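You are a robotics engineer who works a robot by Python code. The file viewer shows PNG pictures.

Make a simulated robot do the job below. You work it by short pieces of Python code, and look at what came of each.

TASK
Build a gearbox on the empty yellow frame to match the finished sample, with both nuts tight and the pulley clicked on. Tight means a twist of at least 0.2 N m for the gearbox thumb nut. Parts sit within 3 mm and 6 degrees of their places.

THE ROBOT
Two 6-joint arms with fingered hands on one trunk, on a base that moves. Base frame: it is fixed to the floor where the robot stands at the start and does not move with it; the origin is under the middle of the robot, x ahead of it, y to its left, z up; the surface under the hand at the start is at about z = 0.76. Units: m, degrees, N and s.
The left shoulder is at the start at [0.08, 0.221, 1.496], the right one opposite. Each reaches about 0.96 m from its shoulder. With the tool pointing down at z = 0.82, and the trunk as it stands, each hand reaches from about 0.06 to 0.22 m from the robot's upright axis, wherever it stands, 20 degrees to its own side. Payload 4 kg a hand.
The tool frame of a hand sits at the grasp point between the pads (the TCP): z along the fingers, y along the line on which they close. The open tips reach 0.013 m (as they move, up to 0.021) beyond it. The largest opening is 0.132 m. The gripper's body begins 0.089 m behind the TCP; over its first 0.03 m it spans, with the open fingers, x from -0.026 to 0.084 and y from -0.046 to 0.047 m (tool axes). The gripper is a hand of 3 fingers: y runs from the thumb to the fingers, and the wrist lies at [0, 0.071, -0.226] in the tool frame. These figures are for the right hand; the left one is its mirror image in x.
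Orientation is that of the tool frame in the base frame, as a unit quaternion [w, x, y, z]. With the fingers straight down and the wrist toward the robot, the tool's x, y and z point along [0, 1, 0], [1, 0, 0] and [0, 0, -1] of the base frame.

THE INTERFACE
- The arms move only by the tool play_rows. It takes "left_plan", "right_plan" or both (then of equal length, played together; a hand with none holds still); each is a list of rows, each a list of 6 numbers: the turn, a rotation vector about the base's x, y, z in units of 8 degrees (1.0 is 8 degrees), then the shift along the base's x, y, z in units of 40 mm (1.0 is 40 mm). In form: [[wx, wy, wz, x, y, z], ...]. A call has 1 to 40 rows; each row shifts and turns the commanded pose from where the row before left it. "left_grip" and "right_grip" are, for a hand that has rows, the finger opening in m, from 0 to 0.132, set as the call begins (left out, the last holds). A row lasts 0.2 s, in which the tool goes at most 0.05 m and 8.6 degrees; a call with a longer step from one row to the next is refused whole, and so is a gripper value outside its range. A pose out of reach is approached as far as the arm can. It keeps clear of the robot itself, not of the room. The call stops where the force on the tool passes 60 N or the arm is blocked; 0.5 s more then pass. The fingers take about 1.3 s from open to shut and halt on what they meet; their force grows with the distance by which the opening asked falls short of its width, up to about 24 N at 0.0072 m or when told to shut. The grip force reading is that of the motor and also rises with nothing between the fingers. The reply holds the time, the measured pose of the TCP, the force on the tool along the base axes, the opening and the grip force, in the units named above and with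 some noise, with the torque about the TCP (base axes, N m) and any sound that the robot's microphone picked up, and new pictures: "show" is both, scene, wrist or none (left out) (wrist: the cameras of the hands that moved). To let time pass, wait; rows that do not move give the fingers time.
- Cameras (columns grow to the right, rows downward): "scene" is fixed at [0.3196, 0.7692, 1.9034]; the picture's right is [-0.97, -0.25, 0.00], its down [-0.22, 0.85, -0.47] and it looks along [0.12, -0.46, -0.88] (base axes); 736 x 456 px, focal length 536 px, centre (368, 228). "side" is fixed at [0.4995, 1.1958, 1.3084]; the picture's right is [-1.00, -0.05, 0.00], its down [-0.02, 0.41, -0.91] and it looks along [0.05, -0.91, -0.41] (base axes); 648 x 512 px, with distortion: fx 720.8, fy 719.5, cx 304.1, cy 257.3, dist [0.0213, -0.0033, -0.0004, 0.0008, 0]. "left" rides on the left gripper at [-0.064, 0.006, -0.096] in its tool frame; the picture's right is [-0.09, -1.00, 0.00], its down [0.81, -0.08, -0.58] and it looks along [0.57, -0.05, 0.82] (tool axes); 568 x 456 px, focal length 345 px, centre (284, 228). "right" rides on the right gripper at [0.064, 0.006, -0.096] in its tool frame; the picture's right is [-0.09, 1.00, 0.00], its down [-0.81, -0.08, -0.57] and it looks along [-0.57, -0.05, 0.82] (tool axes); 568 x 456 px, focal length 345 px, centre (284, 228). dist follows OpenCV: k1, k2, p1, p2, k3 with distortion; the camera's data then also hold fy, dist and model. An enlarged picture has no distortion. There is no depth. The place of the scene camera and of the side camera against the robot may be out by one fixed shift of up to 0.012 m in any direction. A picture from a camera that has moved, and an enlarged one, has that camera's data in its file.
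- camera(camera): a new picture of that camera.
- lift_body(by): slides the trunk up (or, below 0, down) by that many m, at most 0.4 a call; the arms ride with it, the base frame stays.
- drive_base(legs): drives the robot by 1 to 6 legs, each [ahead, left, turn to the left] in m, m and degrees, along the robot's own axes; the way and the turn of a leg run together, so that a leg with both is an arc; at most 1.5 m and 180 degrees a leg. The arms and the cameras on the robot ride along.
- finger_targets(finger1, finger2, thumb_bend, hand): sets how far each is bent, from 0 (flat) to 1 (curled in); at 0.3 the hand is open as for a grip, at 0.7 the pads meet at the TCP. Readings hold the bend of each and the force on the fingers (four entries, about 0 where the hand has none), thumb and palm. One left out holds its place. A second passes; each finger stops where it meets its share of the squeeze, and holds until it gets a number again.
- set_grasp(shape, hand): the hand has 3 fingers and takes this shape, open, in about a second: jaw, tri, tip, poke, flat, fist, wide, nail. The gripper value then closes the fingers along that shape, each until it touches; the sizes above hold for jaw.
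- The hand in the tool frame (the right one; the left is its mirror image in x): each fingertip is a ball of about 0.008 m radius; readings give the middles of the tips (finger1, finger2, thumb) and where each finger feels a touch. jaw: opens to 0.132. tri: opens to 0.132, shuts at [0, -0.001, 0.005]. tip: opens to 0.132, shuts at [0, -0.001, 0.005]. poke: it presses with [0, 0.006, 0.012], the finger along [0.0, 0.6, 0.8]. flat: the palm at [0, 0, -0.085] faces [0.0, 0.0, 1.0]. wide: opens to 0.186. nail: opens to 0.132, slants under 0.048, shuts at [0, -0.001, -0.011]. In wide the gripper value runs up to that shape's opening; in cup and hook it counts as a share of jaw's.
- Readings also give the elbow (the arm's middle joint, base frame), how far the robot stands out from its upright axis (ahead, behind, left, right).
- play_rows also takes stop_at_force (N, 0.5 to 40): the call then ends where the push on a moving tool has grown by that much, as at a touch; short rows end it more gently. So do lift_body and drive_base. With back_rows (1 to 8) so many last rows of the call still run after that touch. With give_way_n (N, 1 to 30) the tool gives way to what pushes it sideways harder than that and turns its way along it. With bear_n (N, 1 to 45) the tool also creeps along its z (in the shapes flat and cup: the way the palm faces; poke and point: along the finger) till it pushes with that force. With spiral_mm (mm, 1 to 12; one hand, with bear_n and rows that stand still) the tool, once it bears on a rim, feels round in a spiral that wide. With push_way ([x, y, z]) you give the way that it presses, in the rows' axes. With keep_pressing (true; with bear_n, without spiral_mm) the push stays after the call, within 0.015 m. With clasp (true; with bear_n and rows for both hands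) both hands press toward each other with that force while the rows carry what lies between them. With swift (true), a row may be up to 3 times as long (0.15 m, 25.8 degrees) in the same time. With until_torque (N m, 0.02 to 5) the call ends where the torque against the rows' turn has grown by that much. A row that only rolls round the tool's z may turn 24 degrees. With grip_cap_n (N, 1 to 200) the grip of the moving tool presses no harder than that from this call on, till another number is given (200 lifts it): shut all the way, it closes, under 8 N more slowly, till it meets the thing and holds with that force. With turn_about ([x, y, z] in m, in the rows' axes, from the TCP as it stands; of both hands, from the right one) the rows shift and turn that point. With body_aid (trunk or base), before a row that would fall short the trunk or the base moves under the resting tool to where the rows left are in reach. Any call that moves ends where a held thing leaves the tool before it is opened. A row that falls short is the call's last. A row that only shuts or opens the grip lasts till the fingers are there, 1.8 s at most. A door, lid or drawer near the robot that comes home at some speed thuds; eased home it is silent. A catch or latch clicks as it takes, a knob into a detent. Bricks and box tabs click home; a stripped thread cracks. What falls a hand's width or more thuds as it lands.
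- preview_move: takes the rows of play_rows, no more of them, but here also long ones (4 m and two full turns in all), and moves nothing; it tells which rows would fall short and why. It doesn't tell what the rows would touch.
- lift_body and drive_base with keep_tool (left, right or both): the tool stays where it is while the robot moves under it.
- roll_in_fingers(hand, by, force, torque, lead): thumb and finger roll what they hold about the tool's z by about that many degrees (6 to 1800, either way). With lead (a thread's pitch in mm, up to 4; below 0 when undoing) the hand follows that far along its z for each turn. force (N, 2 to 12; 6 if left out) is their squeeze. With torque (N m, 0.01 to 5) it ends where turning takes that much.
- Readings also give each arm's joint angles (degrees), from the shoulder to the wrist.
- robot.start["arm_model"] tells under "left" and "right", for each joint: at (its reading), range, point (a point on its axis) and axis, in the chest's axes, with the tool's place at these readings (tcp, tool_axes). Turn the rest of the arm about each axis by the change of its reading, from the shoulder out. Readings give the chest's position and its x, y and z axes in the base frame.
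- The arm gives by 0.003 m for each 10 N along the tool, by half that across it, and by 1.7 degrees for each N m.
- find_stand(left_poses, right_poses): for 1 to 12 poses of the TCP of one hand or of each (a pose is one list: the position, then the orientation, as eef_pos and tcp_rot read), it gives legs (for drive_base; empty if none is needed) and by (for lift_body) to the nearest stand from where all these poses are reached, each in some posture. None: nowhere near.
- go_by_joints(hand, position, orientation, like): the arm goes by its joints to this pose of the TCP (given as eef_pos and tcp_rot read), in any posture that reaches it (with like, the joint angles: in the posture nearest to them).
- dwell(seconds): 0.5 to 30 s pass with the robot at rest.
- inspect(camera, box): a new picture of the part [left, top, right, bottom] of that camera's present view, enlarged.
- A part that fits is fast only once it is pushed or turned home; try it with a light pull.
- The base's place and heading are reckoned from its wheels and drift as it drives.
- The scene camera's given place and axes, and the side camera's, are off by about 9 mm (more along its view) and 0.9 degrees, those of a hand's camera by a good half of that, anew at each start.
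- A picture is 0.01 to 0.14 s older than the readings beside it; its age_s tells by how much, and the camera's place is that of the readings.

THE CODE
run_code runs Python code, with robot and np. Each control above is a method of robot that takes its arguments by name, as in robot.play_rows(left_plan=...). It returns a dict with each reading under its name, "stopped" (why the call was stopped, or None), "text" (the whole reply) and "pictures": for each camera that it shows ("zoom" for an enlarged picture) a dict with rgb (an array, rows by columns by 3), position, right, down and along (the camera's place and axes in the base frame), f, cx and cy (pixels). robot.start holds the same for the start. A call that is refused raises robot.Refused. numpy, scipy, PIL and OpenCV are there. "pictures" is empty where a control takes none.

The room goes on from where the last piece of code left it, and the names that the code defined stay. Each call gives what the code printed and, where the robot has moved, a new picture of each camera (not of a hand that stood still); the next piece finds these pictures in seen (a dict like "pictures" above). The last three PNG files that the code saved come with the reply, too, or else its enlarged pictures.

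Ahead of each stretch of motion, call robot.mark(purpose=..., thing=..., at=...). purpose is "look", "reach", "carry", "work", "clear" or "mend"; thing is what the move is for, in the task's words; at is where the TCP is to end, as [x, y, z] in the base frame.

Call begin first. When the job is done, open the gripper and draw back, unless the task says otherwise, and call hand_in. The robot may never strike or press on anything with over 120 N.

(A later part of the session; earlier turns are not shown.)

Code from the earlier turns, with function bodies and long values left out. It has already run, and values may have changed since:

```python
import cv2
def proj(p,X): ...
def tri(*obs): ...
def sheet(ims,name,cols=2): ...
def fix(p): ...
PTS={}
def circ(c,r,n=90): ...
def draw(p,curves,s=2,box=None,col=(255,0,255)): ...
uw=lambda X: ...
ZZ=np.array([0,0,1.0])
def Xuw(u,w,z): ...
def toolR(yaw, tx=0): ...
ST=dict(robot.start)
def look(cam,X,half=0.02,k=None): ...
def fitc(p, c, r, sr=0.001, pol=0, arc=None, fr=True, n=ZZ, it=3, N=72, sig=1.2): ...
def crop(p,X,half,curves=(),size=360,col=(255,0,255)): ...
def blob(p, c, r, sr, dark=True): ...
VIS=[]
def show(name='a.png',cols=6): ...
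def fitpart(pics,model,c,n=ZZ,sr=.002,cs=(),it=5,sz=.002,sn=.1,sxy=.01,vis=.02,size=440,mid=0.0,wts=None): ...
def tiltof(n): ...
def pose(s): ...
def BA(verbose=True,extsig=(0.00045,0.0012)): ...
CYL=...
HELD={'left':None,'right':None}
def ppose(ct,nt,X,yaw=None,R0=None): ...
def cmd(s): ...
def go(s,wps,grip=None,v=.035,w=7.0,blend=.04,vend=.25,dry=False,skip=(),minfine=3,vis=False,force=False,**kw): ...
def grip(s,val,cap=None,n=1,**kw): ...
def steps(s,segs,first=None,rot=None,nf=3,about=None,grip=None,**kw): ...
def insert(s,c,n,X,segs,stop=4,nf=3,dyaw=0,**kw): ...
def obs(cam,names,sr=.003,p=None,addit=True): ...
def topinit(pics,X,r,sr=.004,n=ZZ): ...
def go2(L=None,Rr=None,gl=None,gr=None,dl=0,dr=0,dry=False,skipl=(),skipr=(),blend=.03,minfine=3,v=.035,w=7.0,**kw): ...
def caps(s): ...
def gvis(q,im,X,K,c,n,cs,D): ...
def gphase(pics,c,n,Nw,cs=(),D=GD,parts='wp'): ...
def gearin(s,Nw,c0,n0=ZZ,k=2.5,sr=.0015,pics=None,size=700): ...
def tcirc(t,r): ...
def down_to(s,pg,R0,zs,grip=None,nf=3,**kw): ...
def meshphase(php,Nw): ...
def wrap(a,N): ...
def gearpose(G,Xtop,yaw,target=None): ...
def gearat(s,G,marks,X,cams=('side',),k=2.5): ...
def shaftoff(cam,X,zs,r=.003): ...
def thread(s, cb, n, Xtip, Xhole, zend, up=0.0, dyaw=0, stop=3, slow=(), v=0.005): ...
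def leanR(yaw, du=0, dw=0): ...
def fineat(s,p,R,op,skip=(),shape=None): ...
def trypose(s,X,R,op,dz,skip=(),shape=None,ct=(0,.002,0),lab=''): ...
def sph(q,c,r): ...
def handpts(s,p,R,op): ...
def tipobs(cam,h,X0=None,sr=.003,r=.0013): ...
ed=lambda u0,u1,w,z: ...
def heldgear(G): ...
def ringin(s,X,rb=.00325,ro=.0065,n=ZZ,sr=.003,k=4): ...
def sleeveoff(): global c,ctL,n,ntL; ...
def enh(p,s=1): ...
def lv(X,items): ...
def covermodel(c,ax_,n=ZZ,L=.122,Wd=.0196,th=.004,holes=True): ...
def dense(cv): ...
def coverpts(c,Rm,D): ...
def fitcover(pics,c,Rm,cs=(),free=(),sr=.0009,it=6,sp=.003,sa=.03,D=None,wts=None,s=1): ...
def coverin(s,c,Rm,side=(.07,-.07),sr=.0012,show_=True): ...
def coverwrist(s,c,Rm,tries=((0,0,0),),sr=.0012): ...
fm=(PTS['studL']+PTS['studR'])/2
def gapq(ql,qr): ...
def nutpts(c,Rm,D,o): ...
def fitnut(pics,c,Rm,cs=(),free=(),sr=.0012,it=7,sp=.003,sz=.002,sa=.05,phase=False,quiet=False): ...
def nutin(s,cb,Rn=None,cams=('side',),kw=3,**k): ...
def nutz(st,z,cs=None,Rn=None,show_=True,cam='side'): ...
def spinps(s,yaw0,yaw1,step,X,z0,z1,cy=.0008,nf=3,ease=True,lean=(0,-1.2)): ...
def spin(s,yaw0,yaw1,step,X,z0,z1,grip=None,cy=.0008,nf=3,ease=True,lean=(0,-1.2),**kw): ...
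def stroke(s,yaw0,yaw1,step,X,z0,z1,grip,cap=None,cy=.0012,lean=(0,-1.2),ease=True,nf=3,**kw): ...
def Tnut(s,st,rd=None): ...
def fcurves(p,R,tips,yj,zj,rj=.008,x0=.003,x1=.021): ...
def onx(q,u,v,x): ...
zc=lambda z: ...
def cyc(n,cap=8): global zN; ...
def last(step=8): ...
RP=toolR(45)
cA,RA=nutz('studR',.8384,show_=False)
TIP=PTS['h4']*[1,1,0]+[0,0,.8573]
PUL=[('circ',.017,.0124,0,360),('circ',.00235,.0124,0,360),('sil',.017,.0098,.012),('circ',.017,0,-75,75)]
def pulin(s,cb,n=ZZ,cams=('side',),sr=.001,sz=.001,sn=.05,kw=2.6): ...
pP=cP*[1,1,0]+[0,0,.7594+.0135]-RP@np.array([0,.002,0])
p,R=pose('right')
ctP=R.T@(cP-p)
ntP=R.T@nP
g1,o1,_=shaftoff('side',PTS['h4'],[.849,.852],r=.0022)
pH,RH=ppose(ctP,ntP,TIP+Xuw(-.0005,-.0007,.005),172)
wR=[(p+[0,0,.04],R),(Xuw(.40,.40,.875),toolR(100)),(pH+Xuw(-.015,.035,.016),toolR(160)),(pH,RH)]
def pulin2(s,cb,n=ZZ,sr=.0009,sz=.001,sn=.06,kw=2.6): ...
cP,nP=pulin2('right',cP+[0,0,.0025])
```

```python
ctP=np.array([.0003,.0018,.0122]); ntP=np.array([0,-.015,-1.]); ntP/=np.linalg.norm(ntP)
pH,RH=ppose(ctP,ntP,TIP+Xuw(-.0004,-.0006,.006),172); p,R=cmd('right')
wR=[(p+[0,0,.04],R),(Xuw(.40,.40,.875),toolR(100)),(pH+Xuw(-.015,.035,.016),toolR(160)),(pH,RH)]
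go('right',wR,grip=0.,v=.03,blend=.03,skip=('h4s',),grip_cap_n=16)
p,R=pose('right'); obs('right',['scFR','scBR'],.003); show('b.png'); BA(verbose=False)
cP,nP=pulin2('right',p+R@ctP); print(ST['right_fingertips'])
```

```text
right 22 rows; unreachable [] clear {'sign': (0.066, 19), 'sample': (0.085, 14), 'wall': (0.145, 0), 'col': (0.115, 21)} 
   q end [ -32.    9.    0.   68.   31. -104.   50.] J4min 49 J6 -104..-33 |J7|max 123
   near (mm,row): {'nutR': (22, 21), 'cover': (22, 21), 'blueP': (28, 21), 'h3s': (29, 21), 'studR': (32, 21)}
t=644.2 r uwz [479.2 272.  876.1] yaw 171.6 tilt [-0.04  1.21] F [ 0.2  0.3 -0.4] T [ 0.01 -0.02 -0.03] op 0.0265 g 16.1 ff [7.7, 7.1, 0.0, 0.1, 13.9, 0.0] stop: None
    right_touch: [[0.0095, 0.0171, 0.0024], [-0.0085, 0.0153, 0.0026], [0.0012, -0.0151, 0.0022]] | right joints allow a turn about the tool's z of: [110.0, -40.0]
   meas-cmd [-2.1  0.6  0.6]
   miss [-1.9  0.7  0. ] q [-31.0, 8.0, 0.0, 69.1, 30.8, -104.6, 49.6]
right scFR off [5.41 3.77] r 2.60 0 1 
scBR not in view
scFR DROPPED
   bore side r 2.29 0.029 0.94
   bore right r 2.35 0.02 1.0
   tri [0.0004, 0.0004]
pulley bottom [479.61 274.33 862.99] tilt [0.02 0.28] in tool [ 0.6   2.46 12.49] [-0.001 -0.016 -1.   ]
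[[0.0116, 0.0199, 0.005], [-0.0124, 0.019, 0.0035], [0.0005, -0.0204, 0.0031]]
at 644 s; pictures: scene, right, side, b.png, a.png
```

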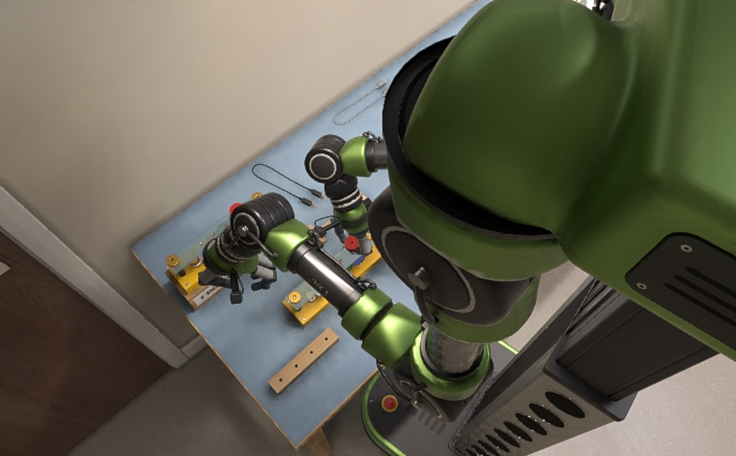

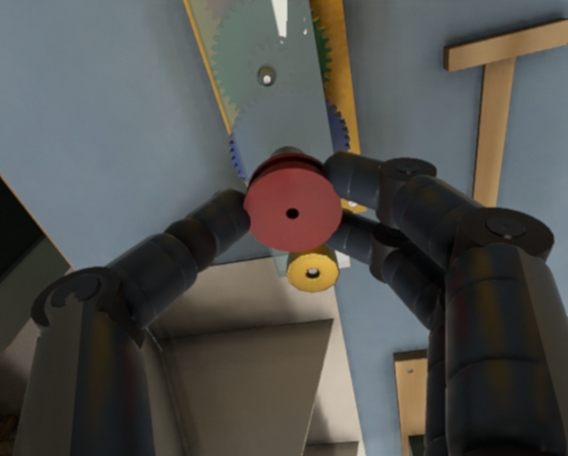

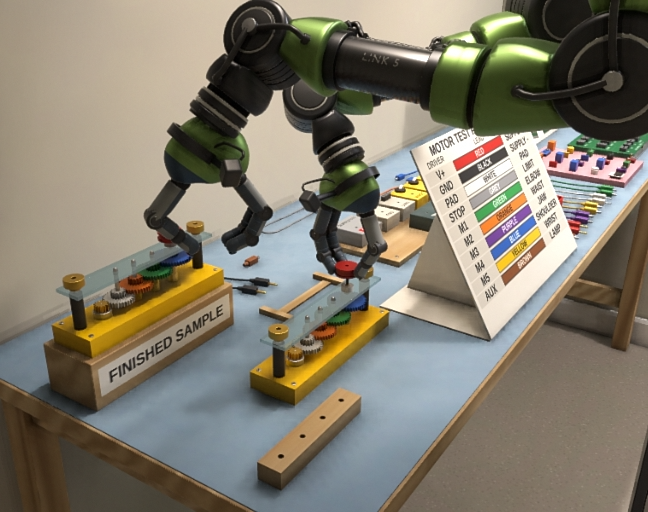

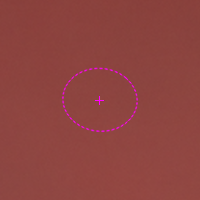

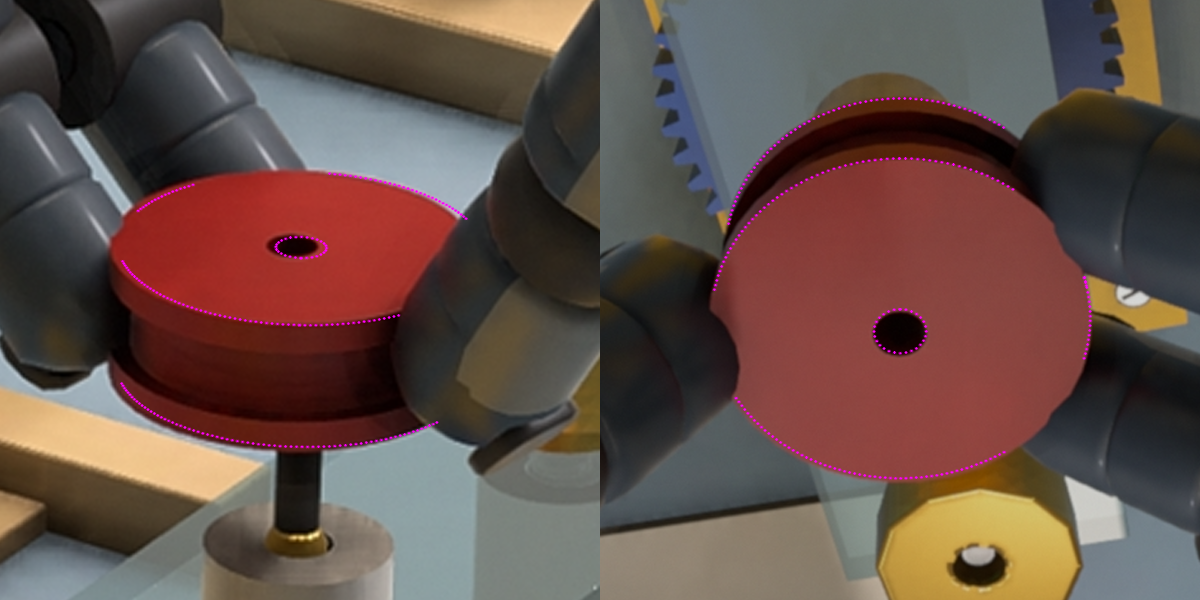

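```python
def shotoff():
    cR,_,_=fitnut([look('right',PTS['studR']*[1,1,0]+[0,0,.847],k=5)],PTS['studR']*[1,1,0]+[0,0,.83835],RA,cs=caps('right')+[(cP+[0,0,.003],cP+[0,0,.009],.0178)],sz=.00003,sa=.002,quiet=True); return (cR-PTS['studR']*[1,1,0]-[0,0,.83835])
dl=shotoff(); print('wrist sees nutR off by',(uw(dl)*1e3).round(2))
t3=tipobs('right','h3'); t3s=tipobs('side','h3'); show('b.png',3)
pc=look('right',PTS['h4']*[1,1,0]+[0,0,.841],k=6)
cc,_=fitpart([pc],[('circ',.009,0,-50,50)],PTS['h4']*[1,1,0]+[0,0,.8379],ZZ,sr=.0012,sz=.00003,sn=.002,vis=.018,size=500); print('collar in wrist',(uw(cc-PTS['h4']-dl)*1e3).round(2))
ps_=look('side',cP+.007*ZZ,k=6); pw=look('right',cP+.008*ZZ,k=3)
bs,r1,e1,_=fitc(ps_,blob(ps_,cP+.0124*ZZ,.00235,.002),.00235,.0005); bw,r2,e2,_=fitc(pw,blob(pw,cP+.0124*ZZ,.00235,.002),.00235,.0005)
qs,qw=fix(ps_),dict(fix(pw)); us=proj(qs,bs); uw_=proj(qw,bw); qw['position']=qw['position']-dl
X,err=tri((qs,*us),(qw,*uw_))[:2]; print('pulley bore top vs h4',(uw(X-PTS['h4'])*1e3).round(2),err)
print('side lateral of bore %.2f'%((bs-PTS['h4'])@g1*1e3)); g1,o1,_=shaftoff('side',PTS['h4'],[.8475,.849,.851],r=.0022); show(cols=2)
```

```text
wrist sees nutR off by [-1.29 -0.48  0.  ]
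right h3 tip vs hole [-0.61 -0.58] r 1.13 0.02 1.0
side h3 tip vs hole [ 1.01 -2.49] r 1.49 0.113 0.99
collar in wrist [ 0.44  1.48 53.95]
pulley bore top vs h4 [-0.9   1.15 91.93] [0.0001, 0.0001]
side lateral of bore -0.41
lateral dir [-0.51 -0.86  0.  ] offs [0.7  0.65 0.65]
at 644 s; pictures: b.png, a.png
```

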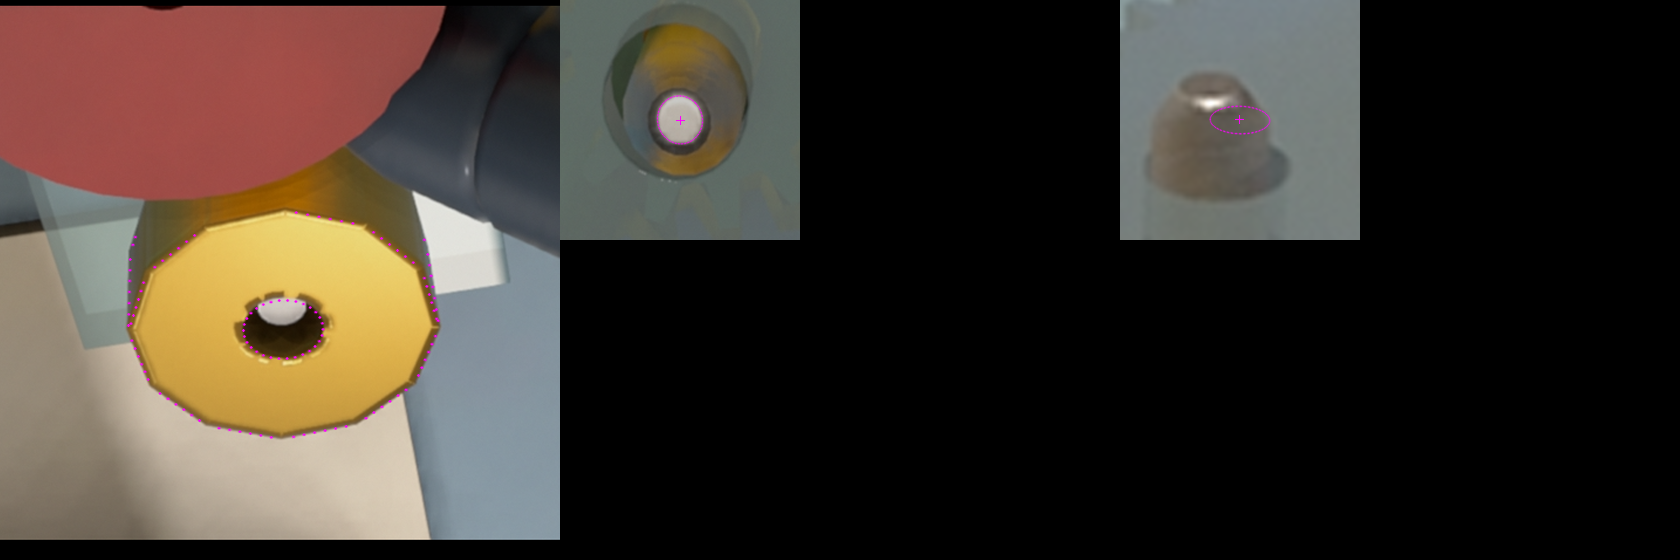

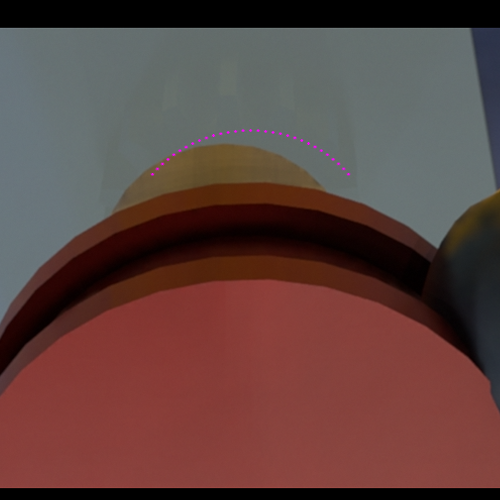

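```python
cc,_=fitpart([pc],[('circ',.009,0,-42,42)],PTS['h4']*[1,1,0]+Xuw(-.0004,-.0007,.8379)+dl,ZZ,sr=.0008,sz=.00003,sn=.002,vis=.018,size=500); print('collar in wrist',(uw(cc-PTS['h4']-dl)*1e3).round(2)); show(cols=1)
sc=look('scene',X,k=6); sheet([draw(sc,[circ(X,.017),circ(X,.00235)],s=1)],'b.png',1)
```

```text
collar in wrist [-0.15 -0.45 53.96]
at 644 s; pictures: a.png, b.png
```

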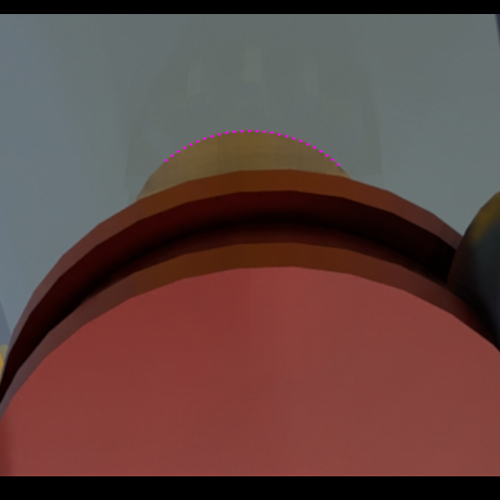

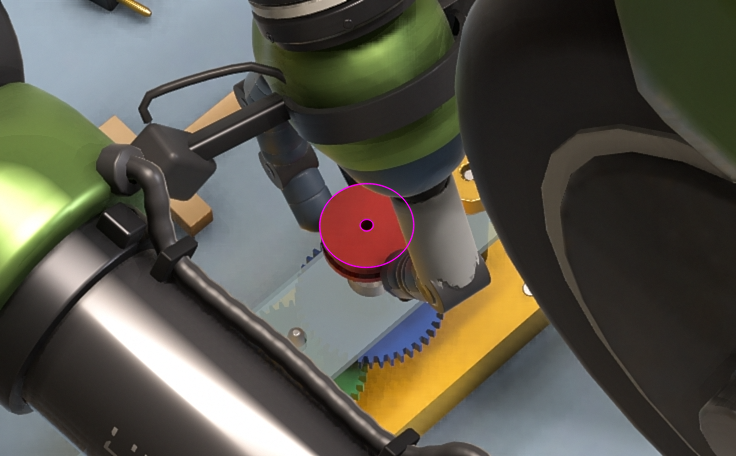

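```python
XT=PTS['h4']+Xuw(-.00035,-.0006,0)
def borepos():
    global dl,cP
    p,R=pose('right'); cP=p+R@ctP; dl=shotoff(); top=cP+.0124*ZZ
    ps_=look('side',cP+.007*ZZ,k=6); pw=look('right',cP+.008*ZZ,k=3)
    bs,r1,e1,_=fitc(ps_,blob(ps_,top-dl*.5,.00235,.003),.00235,.0005); bw,r2,e2,_=fitc(pw,blob(pw,top,.00235,.002),.00235,.0005)
    qs,qw=fix(ps_),dict(fix(pw)); us=proj(qs,bs); uw_=proj(qw,bw); qw['position']=qw['position']-dl
    X,err=tri((qs,*us),(qw,*uw_))[:2]; VIS.clear(); print('dl',(uw(dl)*1e3).round(2),'bore top vs tip axis',(uw(X-XT)*1e3).round(2),err,'top z %.1f'%(X[2]*1e3),'side lateral %.2f'%((bs-XT)@g1*1e3),'in tool',(R.T@(X+dl-p)*1e3).round(2))
    sheet([crop(ps_,X-[0,0,.008],.028,[circ(X,.00235)],640),crop(pw,X+dl,.028,[circ(X+dl,.00235)],640)],'a.png',2); return X
ctP=np.array([.0003,.0025,.0122])
insert('right',X-.0124*ZZ,ZZ,XT,[(-4.5,4)],stop=2.5,nf=3)
X=borepos()
```

```text
t=645.4 r uwz [480.3 272.5 870.9] yaw 171.5 tilt [-0.13  1.14] F [-0.5 -0.2  0.1] T [0.02 0.05 0.01] op 0.0265 g 15.8 ff [7.7, 7.1, 0.0, 0.0, 13.9, 0.0] stop: None
    right_touch: [[0.0086, 0.0171, 0.0033], [-0.0087, 0.015, 0.0031], [0.0016, -0.0152, 0.0018]] | right joints allow a turn about the tool's z of: [110.0, -230.0]
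   meas-cmd [-0.9  2.7 -0.3]
   part end vs place [-0.2  1.8 75.1]
dl [-1.27  1.17  0.  ] bore top vs tip axis [ 0.73  0.21 89.52] [0.0001, 0.0001] top z 873.5 side lateral -0.45 in tool [ 1.42  2.   -2.42]
at 645 s; pictures: scene, right, side, a.png
```

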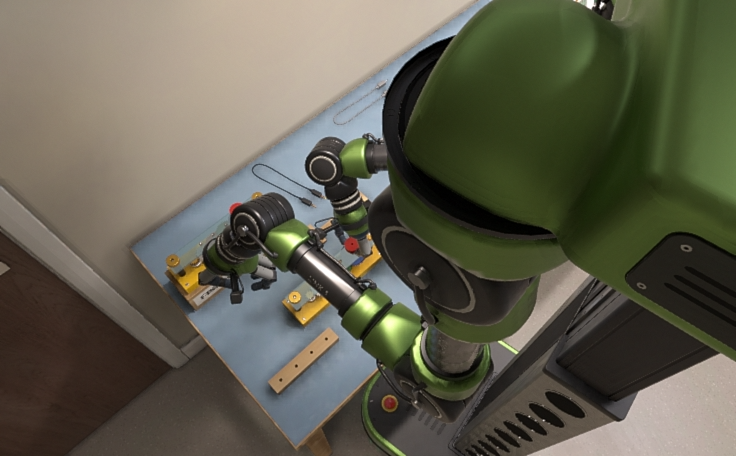

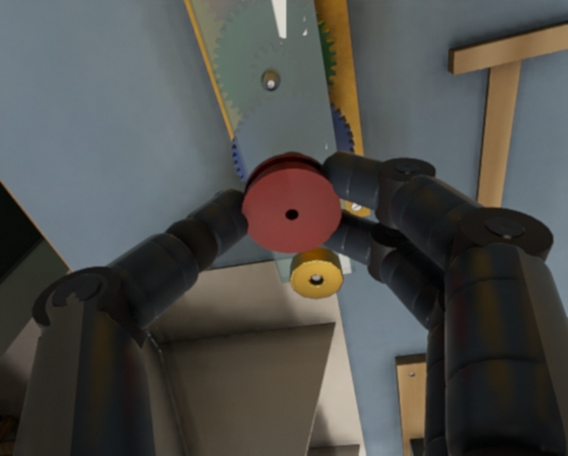

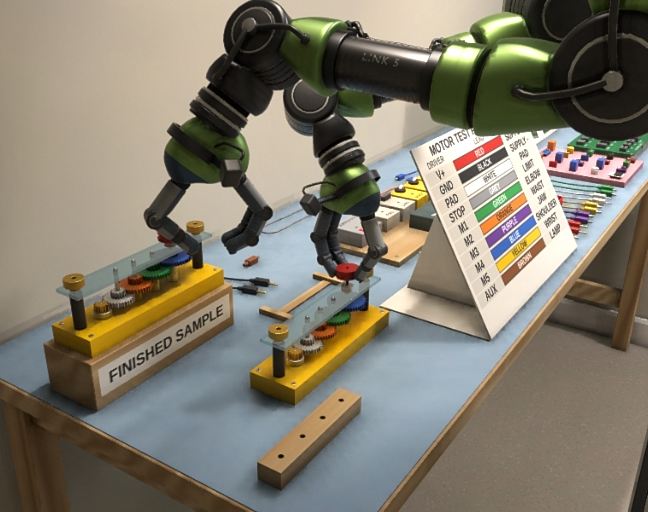

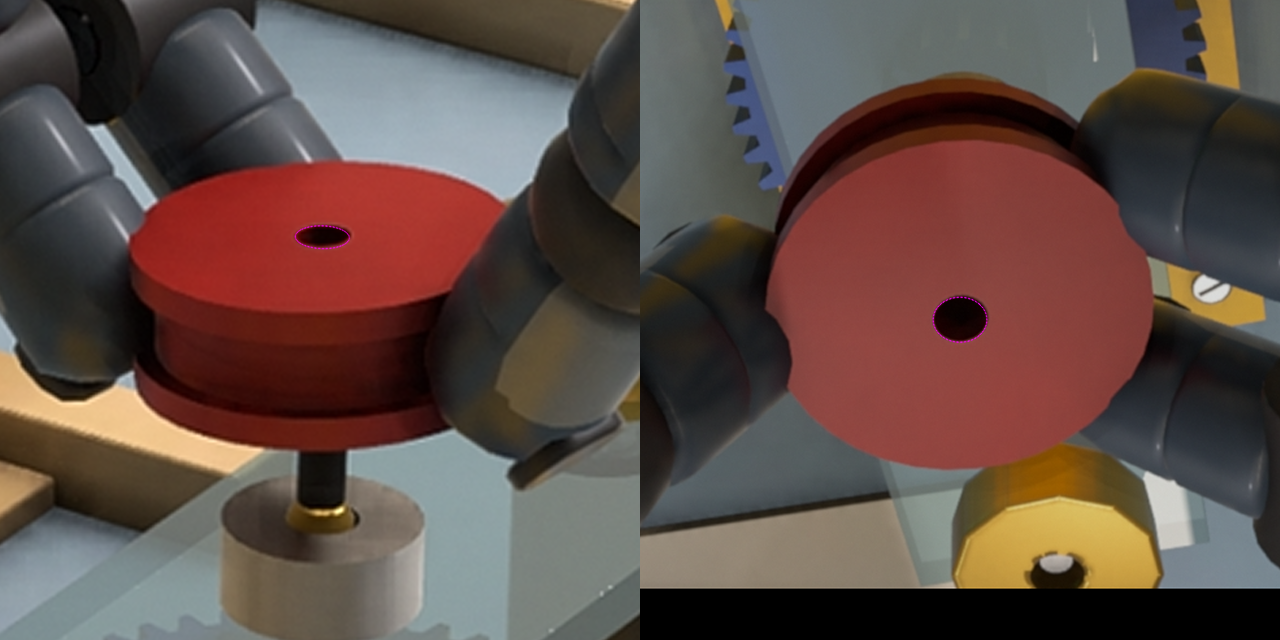

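```python
robot.mark(purpose='work',thing='pulley',at=[float(x) for x in pose('right')[0]-[0,0,.013]])
r=steps('right',[(-2,2),(-12,10)],first=(-.55,-.25),nf=2,stop_at_force=4)
X=borepos()
```

```text
t=648.2 r uwz [479.9 272.2 858. ] yaw 171.6 tilt [-0.    0.95] F [-0.5  1.4  3.8] T [-0.13  0.02 -0.01] op 0.0268 g 16.4 ff [9.0, 7.9, 0.0, 0.1, 13.9, 0.1] stop: None
    right_touch: [[0.0094, 0.0154, 0.0055], [-0.009, 0.015, 0.0035], [0.0005, -0.0157, 0.0016]] | right joints allow a turn about the tool's z of: [110.0, -230.0] | heard: snap
dl [-0.91  0.56  0.  ] bore top vs tip axis [ 0.31  0.08 76.52] [0.0001, 0.0001] top z 860.5 side lateral -0.15 in tool [ 1.29  1.8  -2.44]
at 648 s; pictures: scene, right, side, a.png
```

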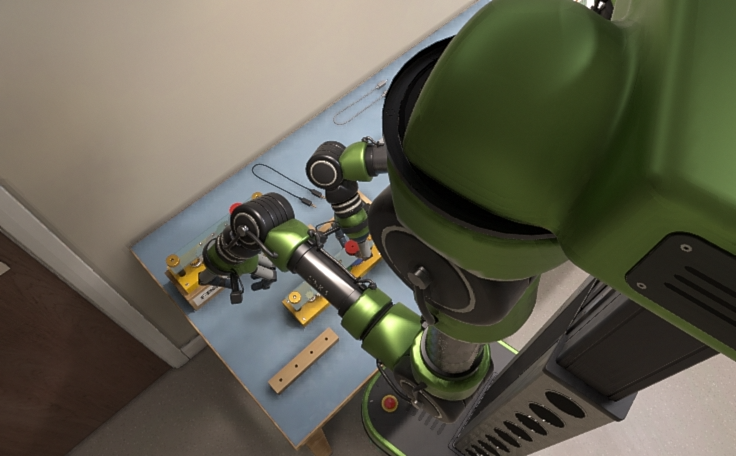

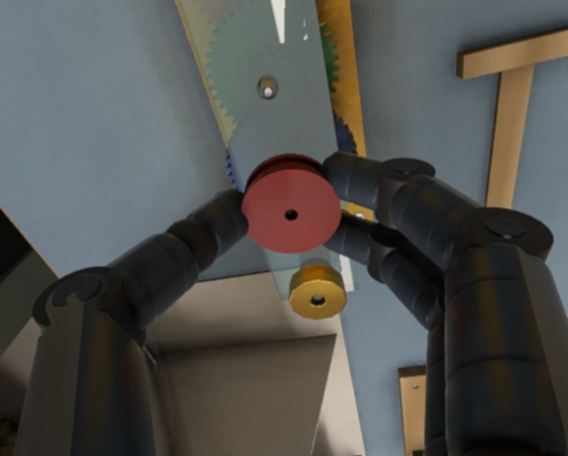

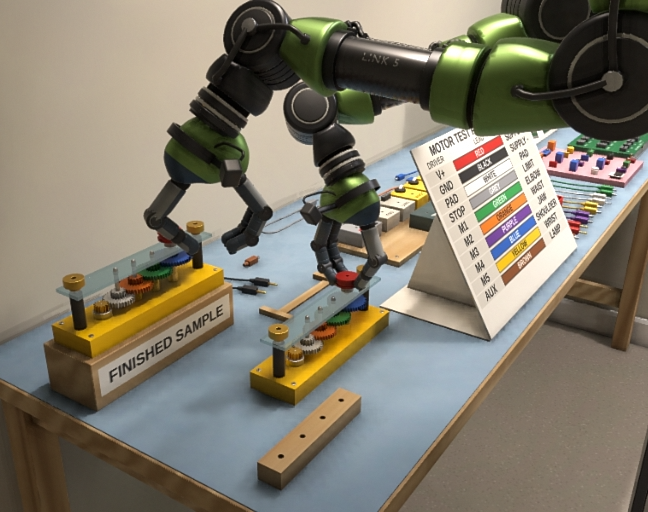

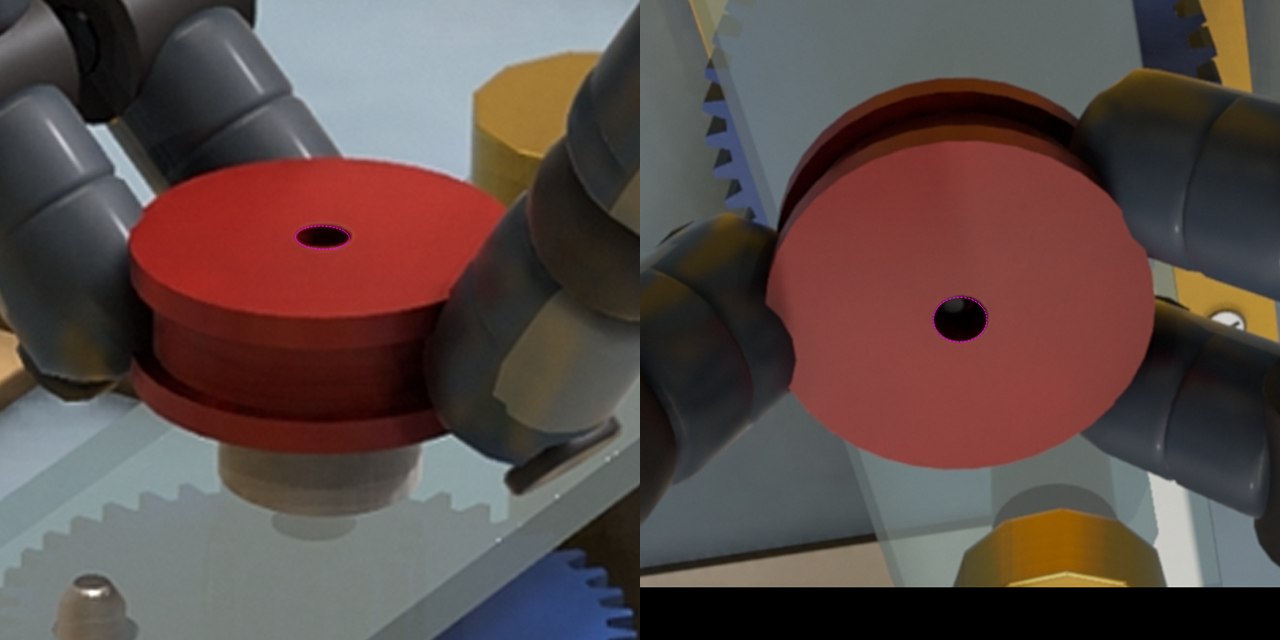

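```python
r=steps('right',[(-2.4,4)],stop_at_force=7); X=borepos(); zpress=X[2]
im0=look('side',PTS['h4']*[1,1,0]+[0,0,.848],k=6)
```

```text
t=649.4 r uwz [479.8 272.9 858.7] yaw 171.8 tilt [-0.1   0.89] F [-0.6  0.6  8.7] T [-0.11  0.02 -0.02] op 0.0271 g 15.8 ff [9.8, 8.3, 0.0, 0.0, 14.9, 0.0] stop: None
    right_touch: [[0.0093, 0.0155, 0.0052], [-0.0086, 0.0139, 0.0039], [0.0002, -0.0153, 0.0027]] | right joints allow a turn about the tool's z of: [110.0, -230.0]
dl [-1.54  1.12  0.  ] bore top vs tip axis [ 0.87  0.22 76.63] [0.0001, 0.0001] top z 860.6 side lateral -0.54 in tool [ 1.16  1.61 -2.58]
at 649 s; pictures: scene, side, a.png
```

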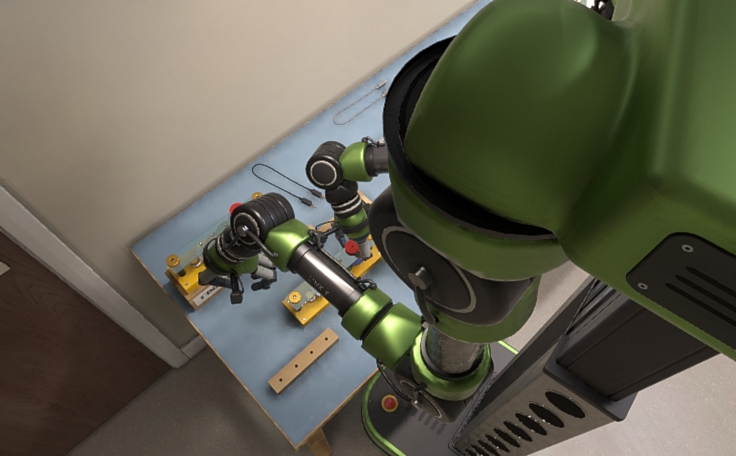

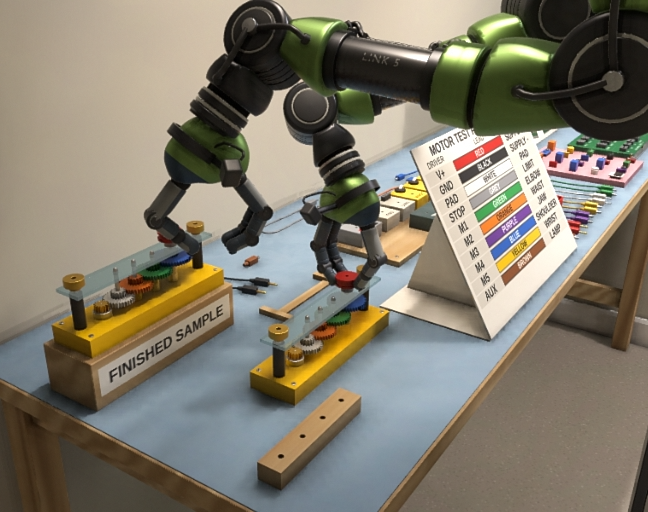

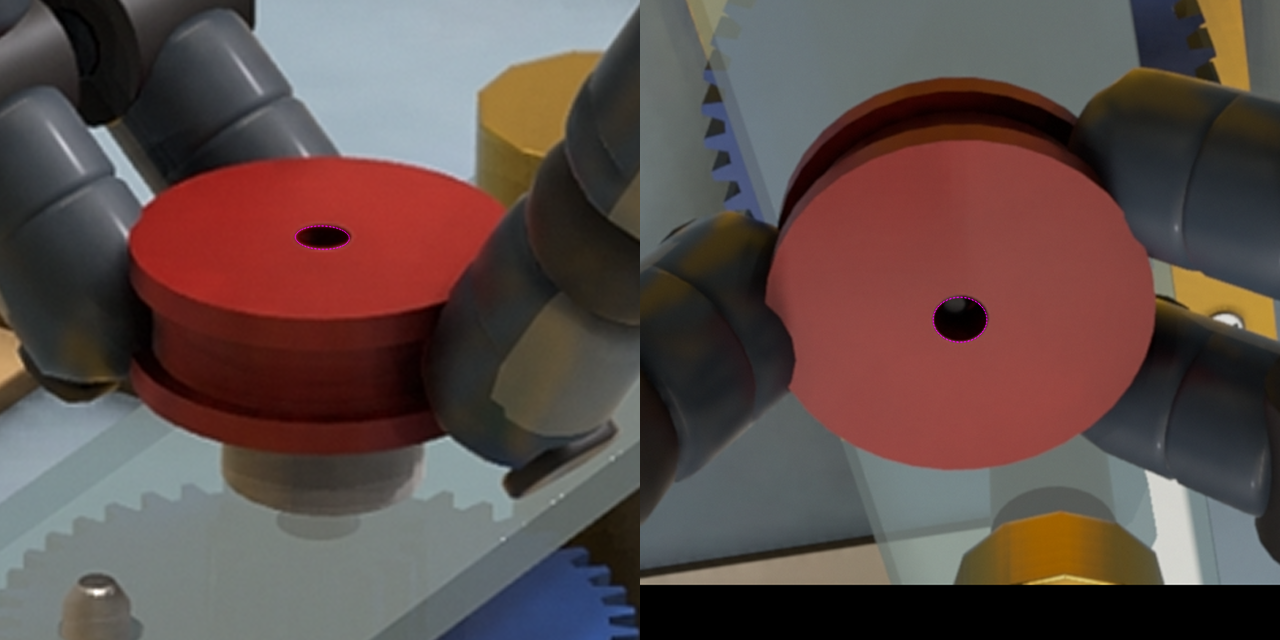

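```python
def tipinbore():
    p,R=pose('right'); pw=look('right',p+R@np.array([.001,.0018,-.0025]),k=6); return pw
t0=tipinbore()
r=steps('right',[(2.8,2)]); r=steps('right',[(3.5,5)],stop_at_force=3); X=borepos()
t1=tipinbore(); im1=look('side',PTS['h4']*[1,1,0]+[0,0,.848],k=6)
br=lambda a:np.clip(a.astype(float)*2.2,0,255).astype(np.uint8)
sheet([cv2.resize(br(t['rgb'][148:308,204:364]),(480,480),interpolation=cv2.INTER_CUBIC) for t in(t0,t1)]+[cv2.resize(t['rgb'][156:356,224:424],(480,480),interpolation=cv2.INTER_CUBIC) for t in(im0,im1)],'b.png',2)
```

```text
t=650.1 r uwz [479.9 272.7 859.1] yaw 171.6 tilt [0.06 0.86] F [-0.9  1.5  3.6] T [-0.08 -0.03 -0.03] op 0.0271 g 16.2 ff [9.6, 8.4, 0.0, 0.1, 14.0, 0.0] stop: None
    right_touch: [[0.0093, 0.0159, 0.0052], [-0.0086, 0.014, 0.0032], [-0.0001, -0.0153, 0.003]] | right joints allow a turn about the tool's z of: [110.0, -230.0]
t=651.5 r uwz [480.1 271.6 861.5] yaw 171.6 tilt [0.06 0.86] F [ 0.4  1.5 -0.8] T [-0.11  0.01  0.03] op 0.027 g 15.9 ff [9.8, 8.4, 0.1, 0.0, 13.5, 0.0] stop: None
    right_touch: [[0.0084, 0.016, 0.0054], [-0.0089, 0.0152, 0.0037], [0.0003, -0.0153, 0.0021]] | right joints allow a turn about the tool's z of: [110.0, -230.0]
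   meas-cmd [ 0.4 -0.6  0.7]
dl [-1.29  0.53  0.  ] bore top vs tip axis [ 0.71  0.17 78.97] [0.0001, 0.0001] top z 862.9 side lateral -0.39 in tool [ 1.21  1.65 -2.07]
at 652 s; pictures: scene, right, side, a.png, b.png
```

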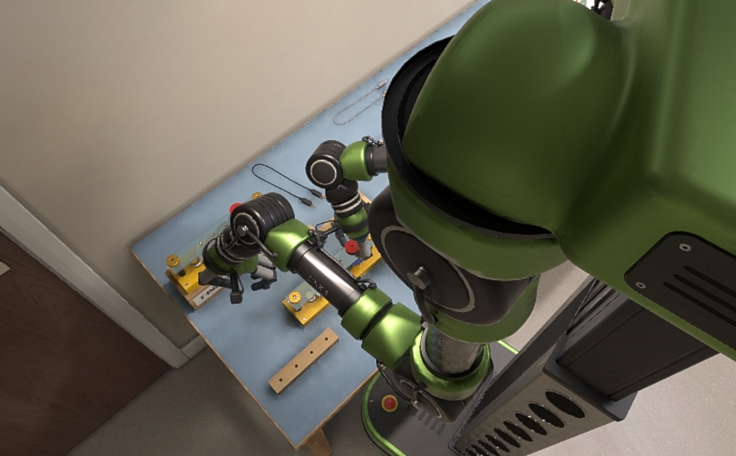

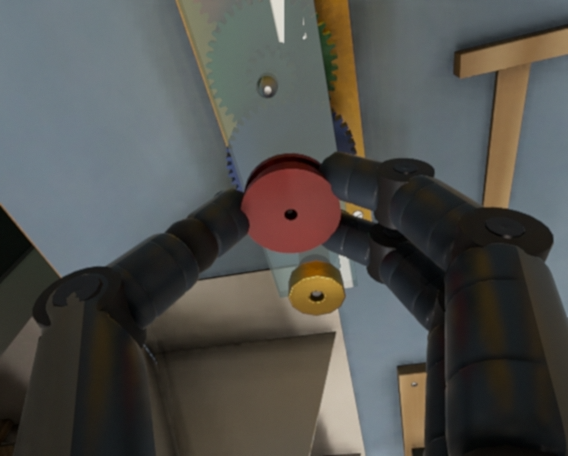

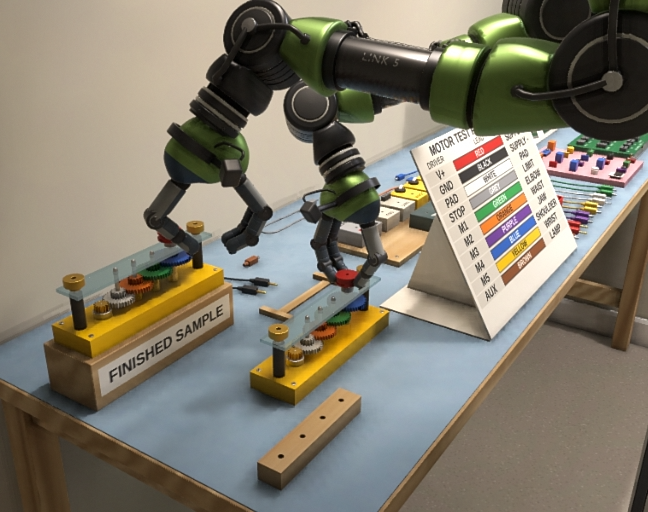

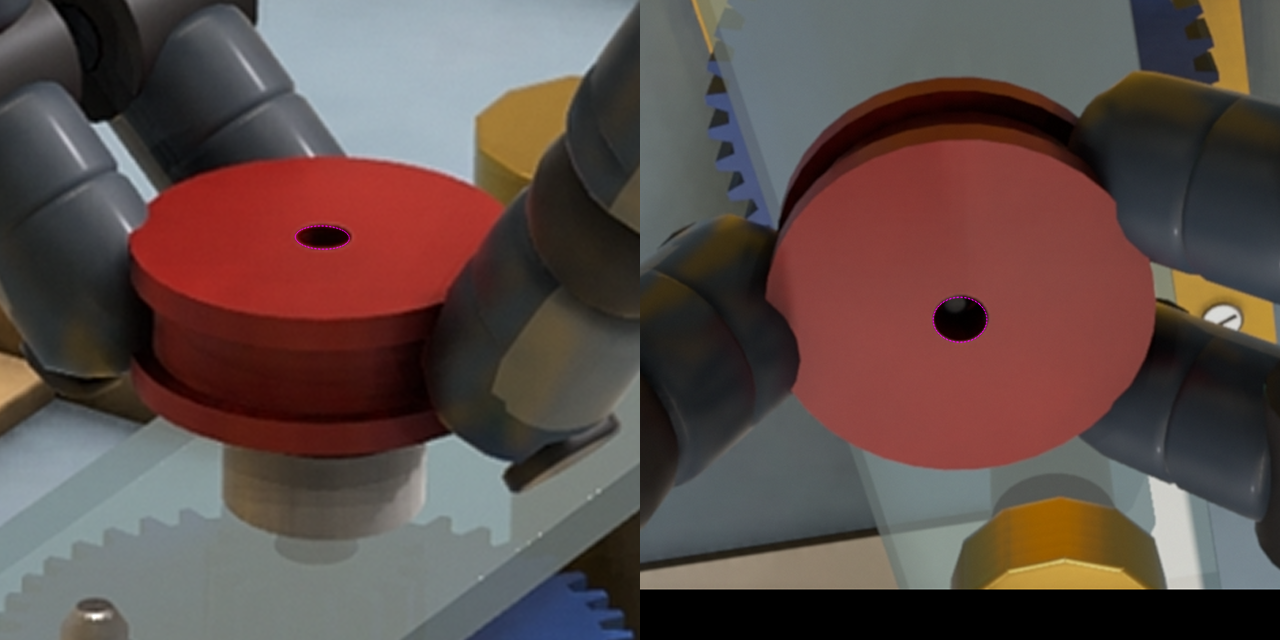

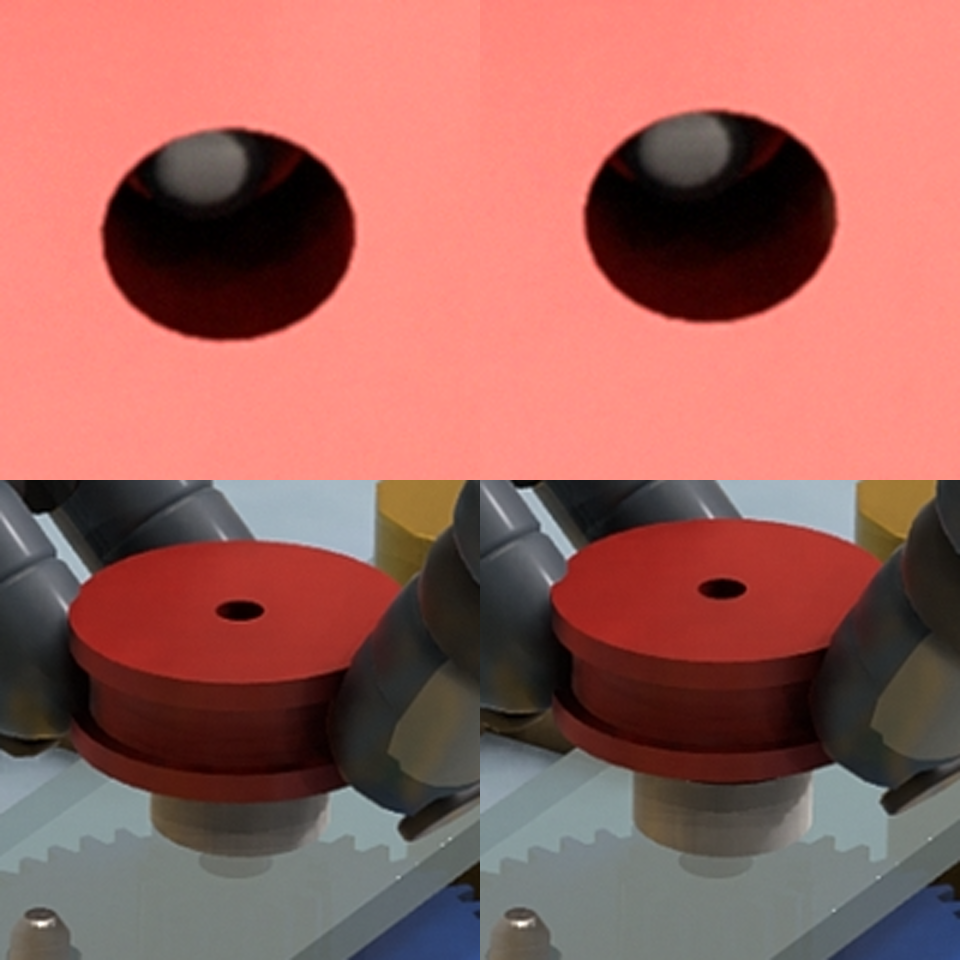

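```python
r=steps('right',[(-4,5)],stop_at_force=3); X=borepos(); assert abs(X[2]-.8605)<.0007
HELD['right']=None; CYL['pulley']=(PTS['h4']*[1,1,0]+[0,0,.8606],.017); p,R=cmd('right'); parkR=Xuw(.42,.42,.96)
sk=('h4s','pulley','cover','blueW','blueP'); wR=[(p+[0,0,.035],R),(Xuw(.465,.33,.93),toolR(165)),(parkR,toolR(150))]
go2(None,wR,gr=.05,skipr=sk,dry=True);
```

```text
t=653.4 r uwz [480.5 272.1 858.5] yaw 171.6 tilt [-0.1   0.89] F [-0.6  1.7 -1. ] T [-0.07 -0.    0.  ] op 0.0269 g 16.4 ff [9.7, 8.4, 0.0, 0.0, 13.5, 0.1] stop: stopped in row 5 (right hand): the force on the tool changed by as much as was asked; the commanded pose now lies on the row's line, as far along as the tool got
    right_touch: [[0.0085, 0.0161, 0.0047], [-0.0086, 0.0159, 0.0037], [-0.0005, -0.0153, 0.0015]] | right joints allow a turn about the tool's z of: [110.0, -230.0] | stopped in row 5 (right hand): the force on the tool changed by as much as was asked; the commanded pose now lies on the row's line, as far along as the tool got
dl [-1.35  0.45  0.  ] bore top vs tip axis [ 0.41  0.65 76.71] [0.0002, 0.0002] top z 860.7 side lateral -0.59 in tool [ 1.01  1.69 -1.89]
right 9 rows; unreachable [] clear {'sign': (0.066, 1), 'sample': (0.116, 5), 'wall': (0.152, 8), 'col': (0.114, 1)} 
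   q end [ -13.   17.    0.   71.   33. -111.   59.] J4min 67 J6 -112..-103 |J7|max 59
   near (mm,row): {'nutR': (23, 0), 'studR': (33, 0), 'sl2s': (35, 0), 'h3s': (36, 0), 'greenW': (37, 0)}
   rows 9 gap between arms (0.094, 1)
   ok every row is in reach
right
at 653 s; pictures: scene, side, a.png
```

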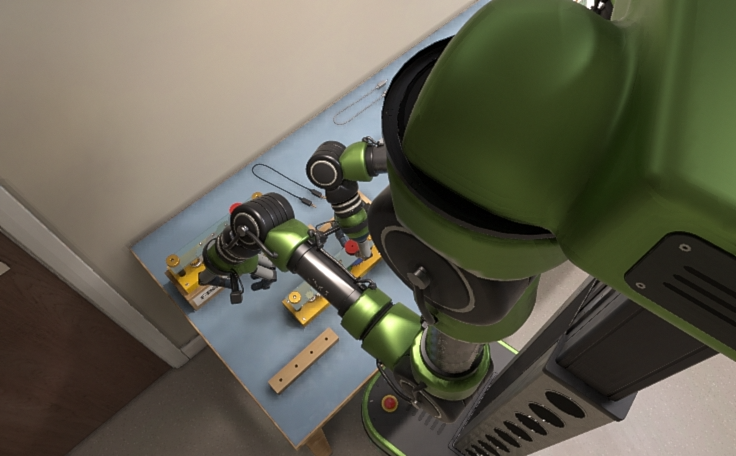

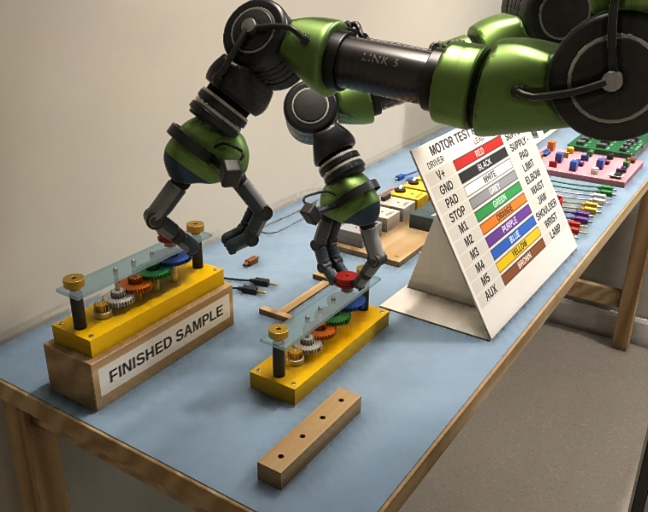

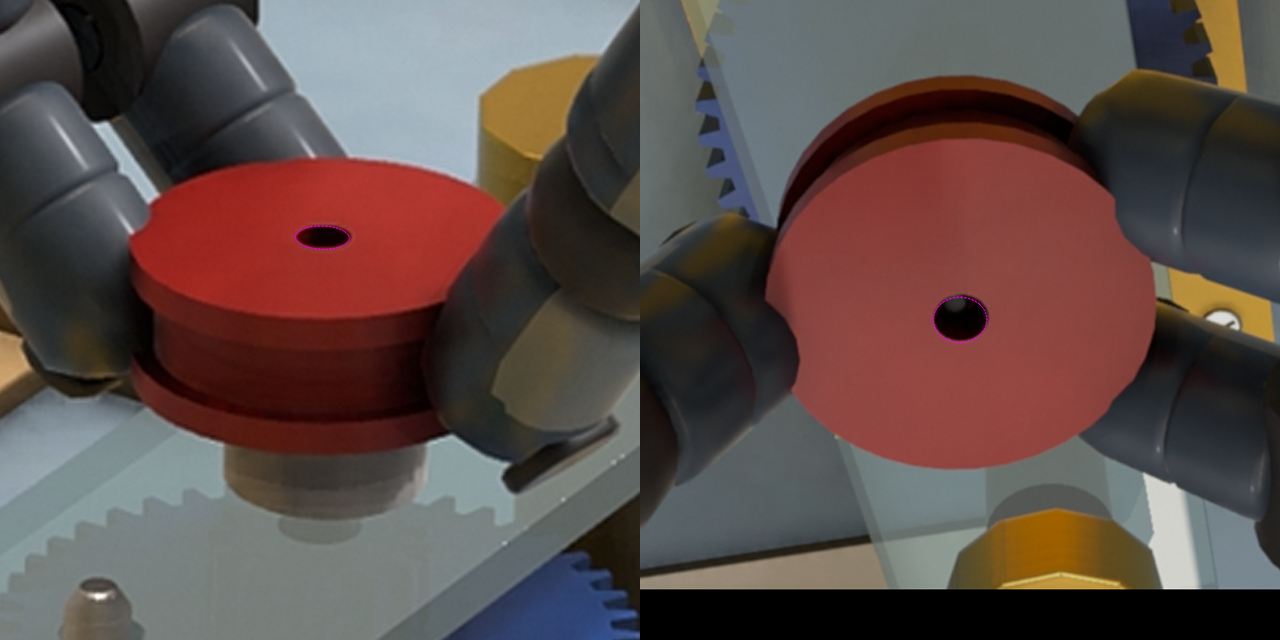

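```python
robot.mark(purpose='clear',thing='pulley',at=[float(x) for x in parkR])
grip('right',.05)
p,R=cmd('right'); wR[0]=(p+[0,0,.035],R); go('right',wR,skip=sk,blend=.03)
a=look('side',fm*[1,1,0]+[0,0,.815],k=3.6); sm=(PTS['SnutL']+PTS['SnutR'])/2; b=look('side',sm*[1,1,0]+[0,0,.885],k=3.0)
sheet([draw(a,[],s=2)],'a.png',1); sheet([draw(b,[],s=2)],'b.png',1)
```

```text
t=654.6 r uwz [480.1 270.7 857.4] yaw 171.8 tilt [-0.    0.95] F [-0.4  0.  -0.3] T [0.   0.   0.05] op 0.0488 g 0.1 ff [0.0, 0.1, 0.1, 0.1, 0.1, 0.0] stop: None
    left_mean force: [-0.05, 0.32, 0.1] | right_mean force: [0.56, -0.34, 0.57] | right joints allow a turn about the tool's z of: [110.0, -230.0]
   meas-cmd [-0.5 -1.3 -1.1]
   tips [[11.8, 34.2, 5.2], [-12.4, 31.6, 4.6], [0.1, -33.5, 3.5]]
right 9 rows; unreachable [] clear {'sign': (0.065, 1), 'sample': (0.116, 5), 'wall': (0.152, 8), 'col': (0.114, 1)} 
   q end [ -13.   17.    0.   71.   33. -111.   59.] J4min 67 J6 -112..-103 |J7|max 59
   near (mm,row): {'nutR': (22, 0), 'studR': (32, 0), 'sl2s': (33, 0), 'h3s': (34, 0), 'greenW': (35, 0)}
t=657.0 r uwz [418.8 420.3 960.2] yaw 150.1 tilt [0.13 0.29] F [ 0.8  0.7 -0.2] T [ 0.   -0.04 -0.02] op 0.0489 g 0.1 ff [0.1, 0.1, 0.0, 0.0, 0.0, 0.0] stop: None
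    right joints allow a turn about the tool's z of: [110.0, 0.0]
   meas-cmd [-1.2  0.3  0.2]
   miss [-1.6  0.3  0.1] q [-12.8, 16.8, 0.0, 71.9, 33.3, -112.2, 58.8]
at 657 s; pictures: scene, right, side, a.png, b.png
```

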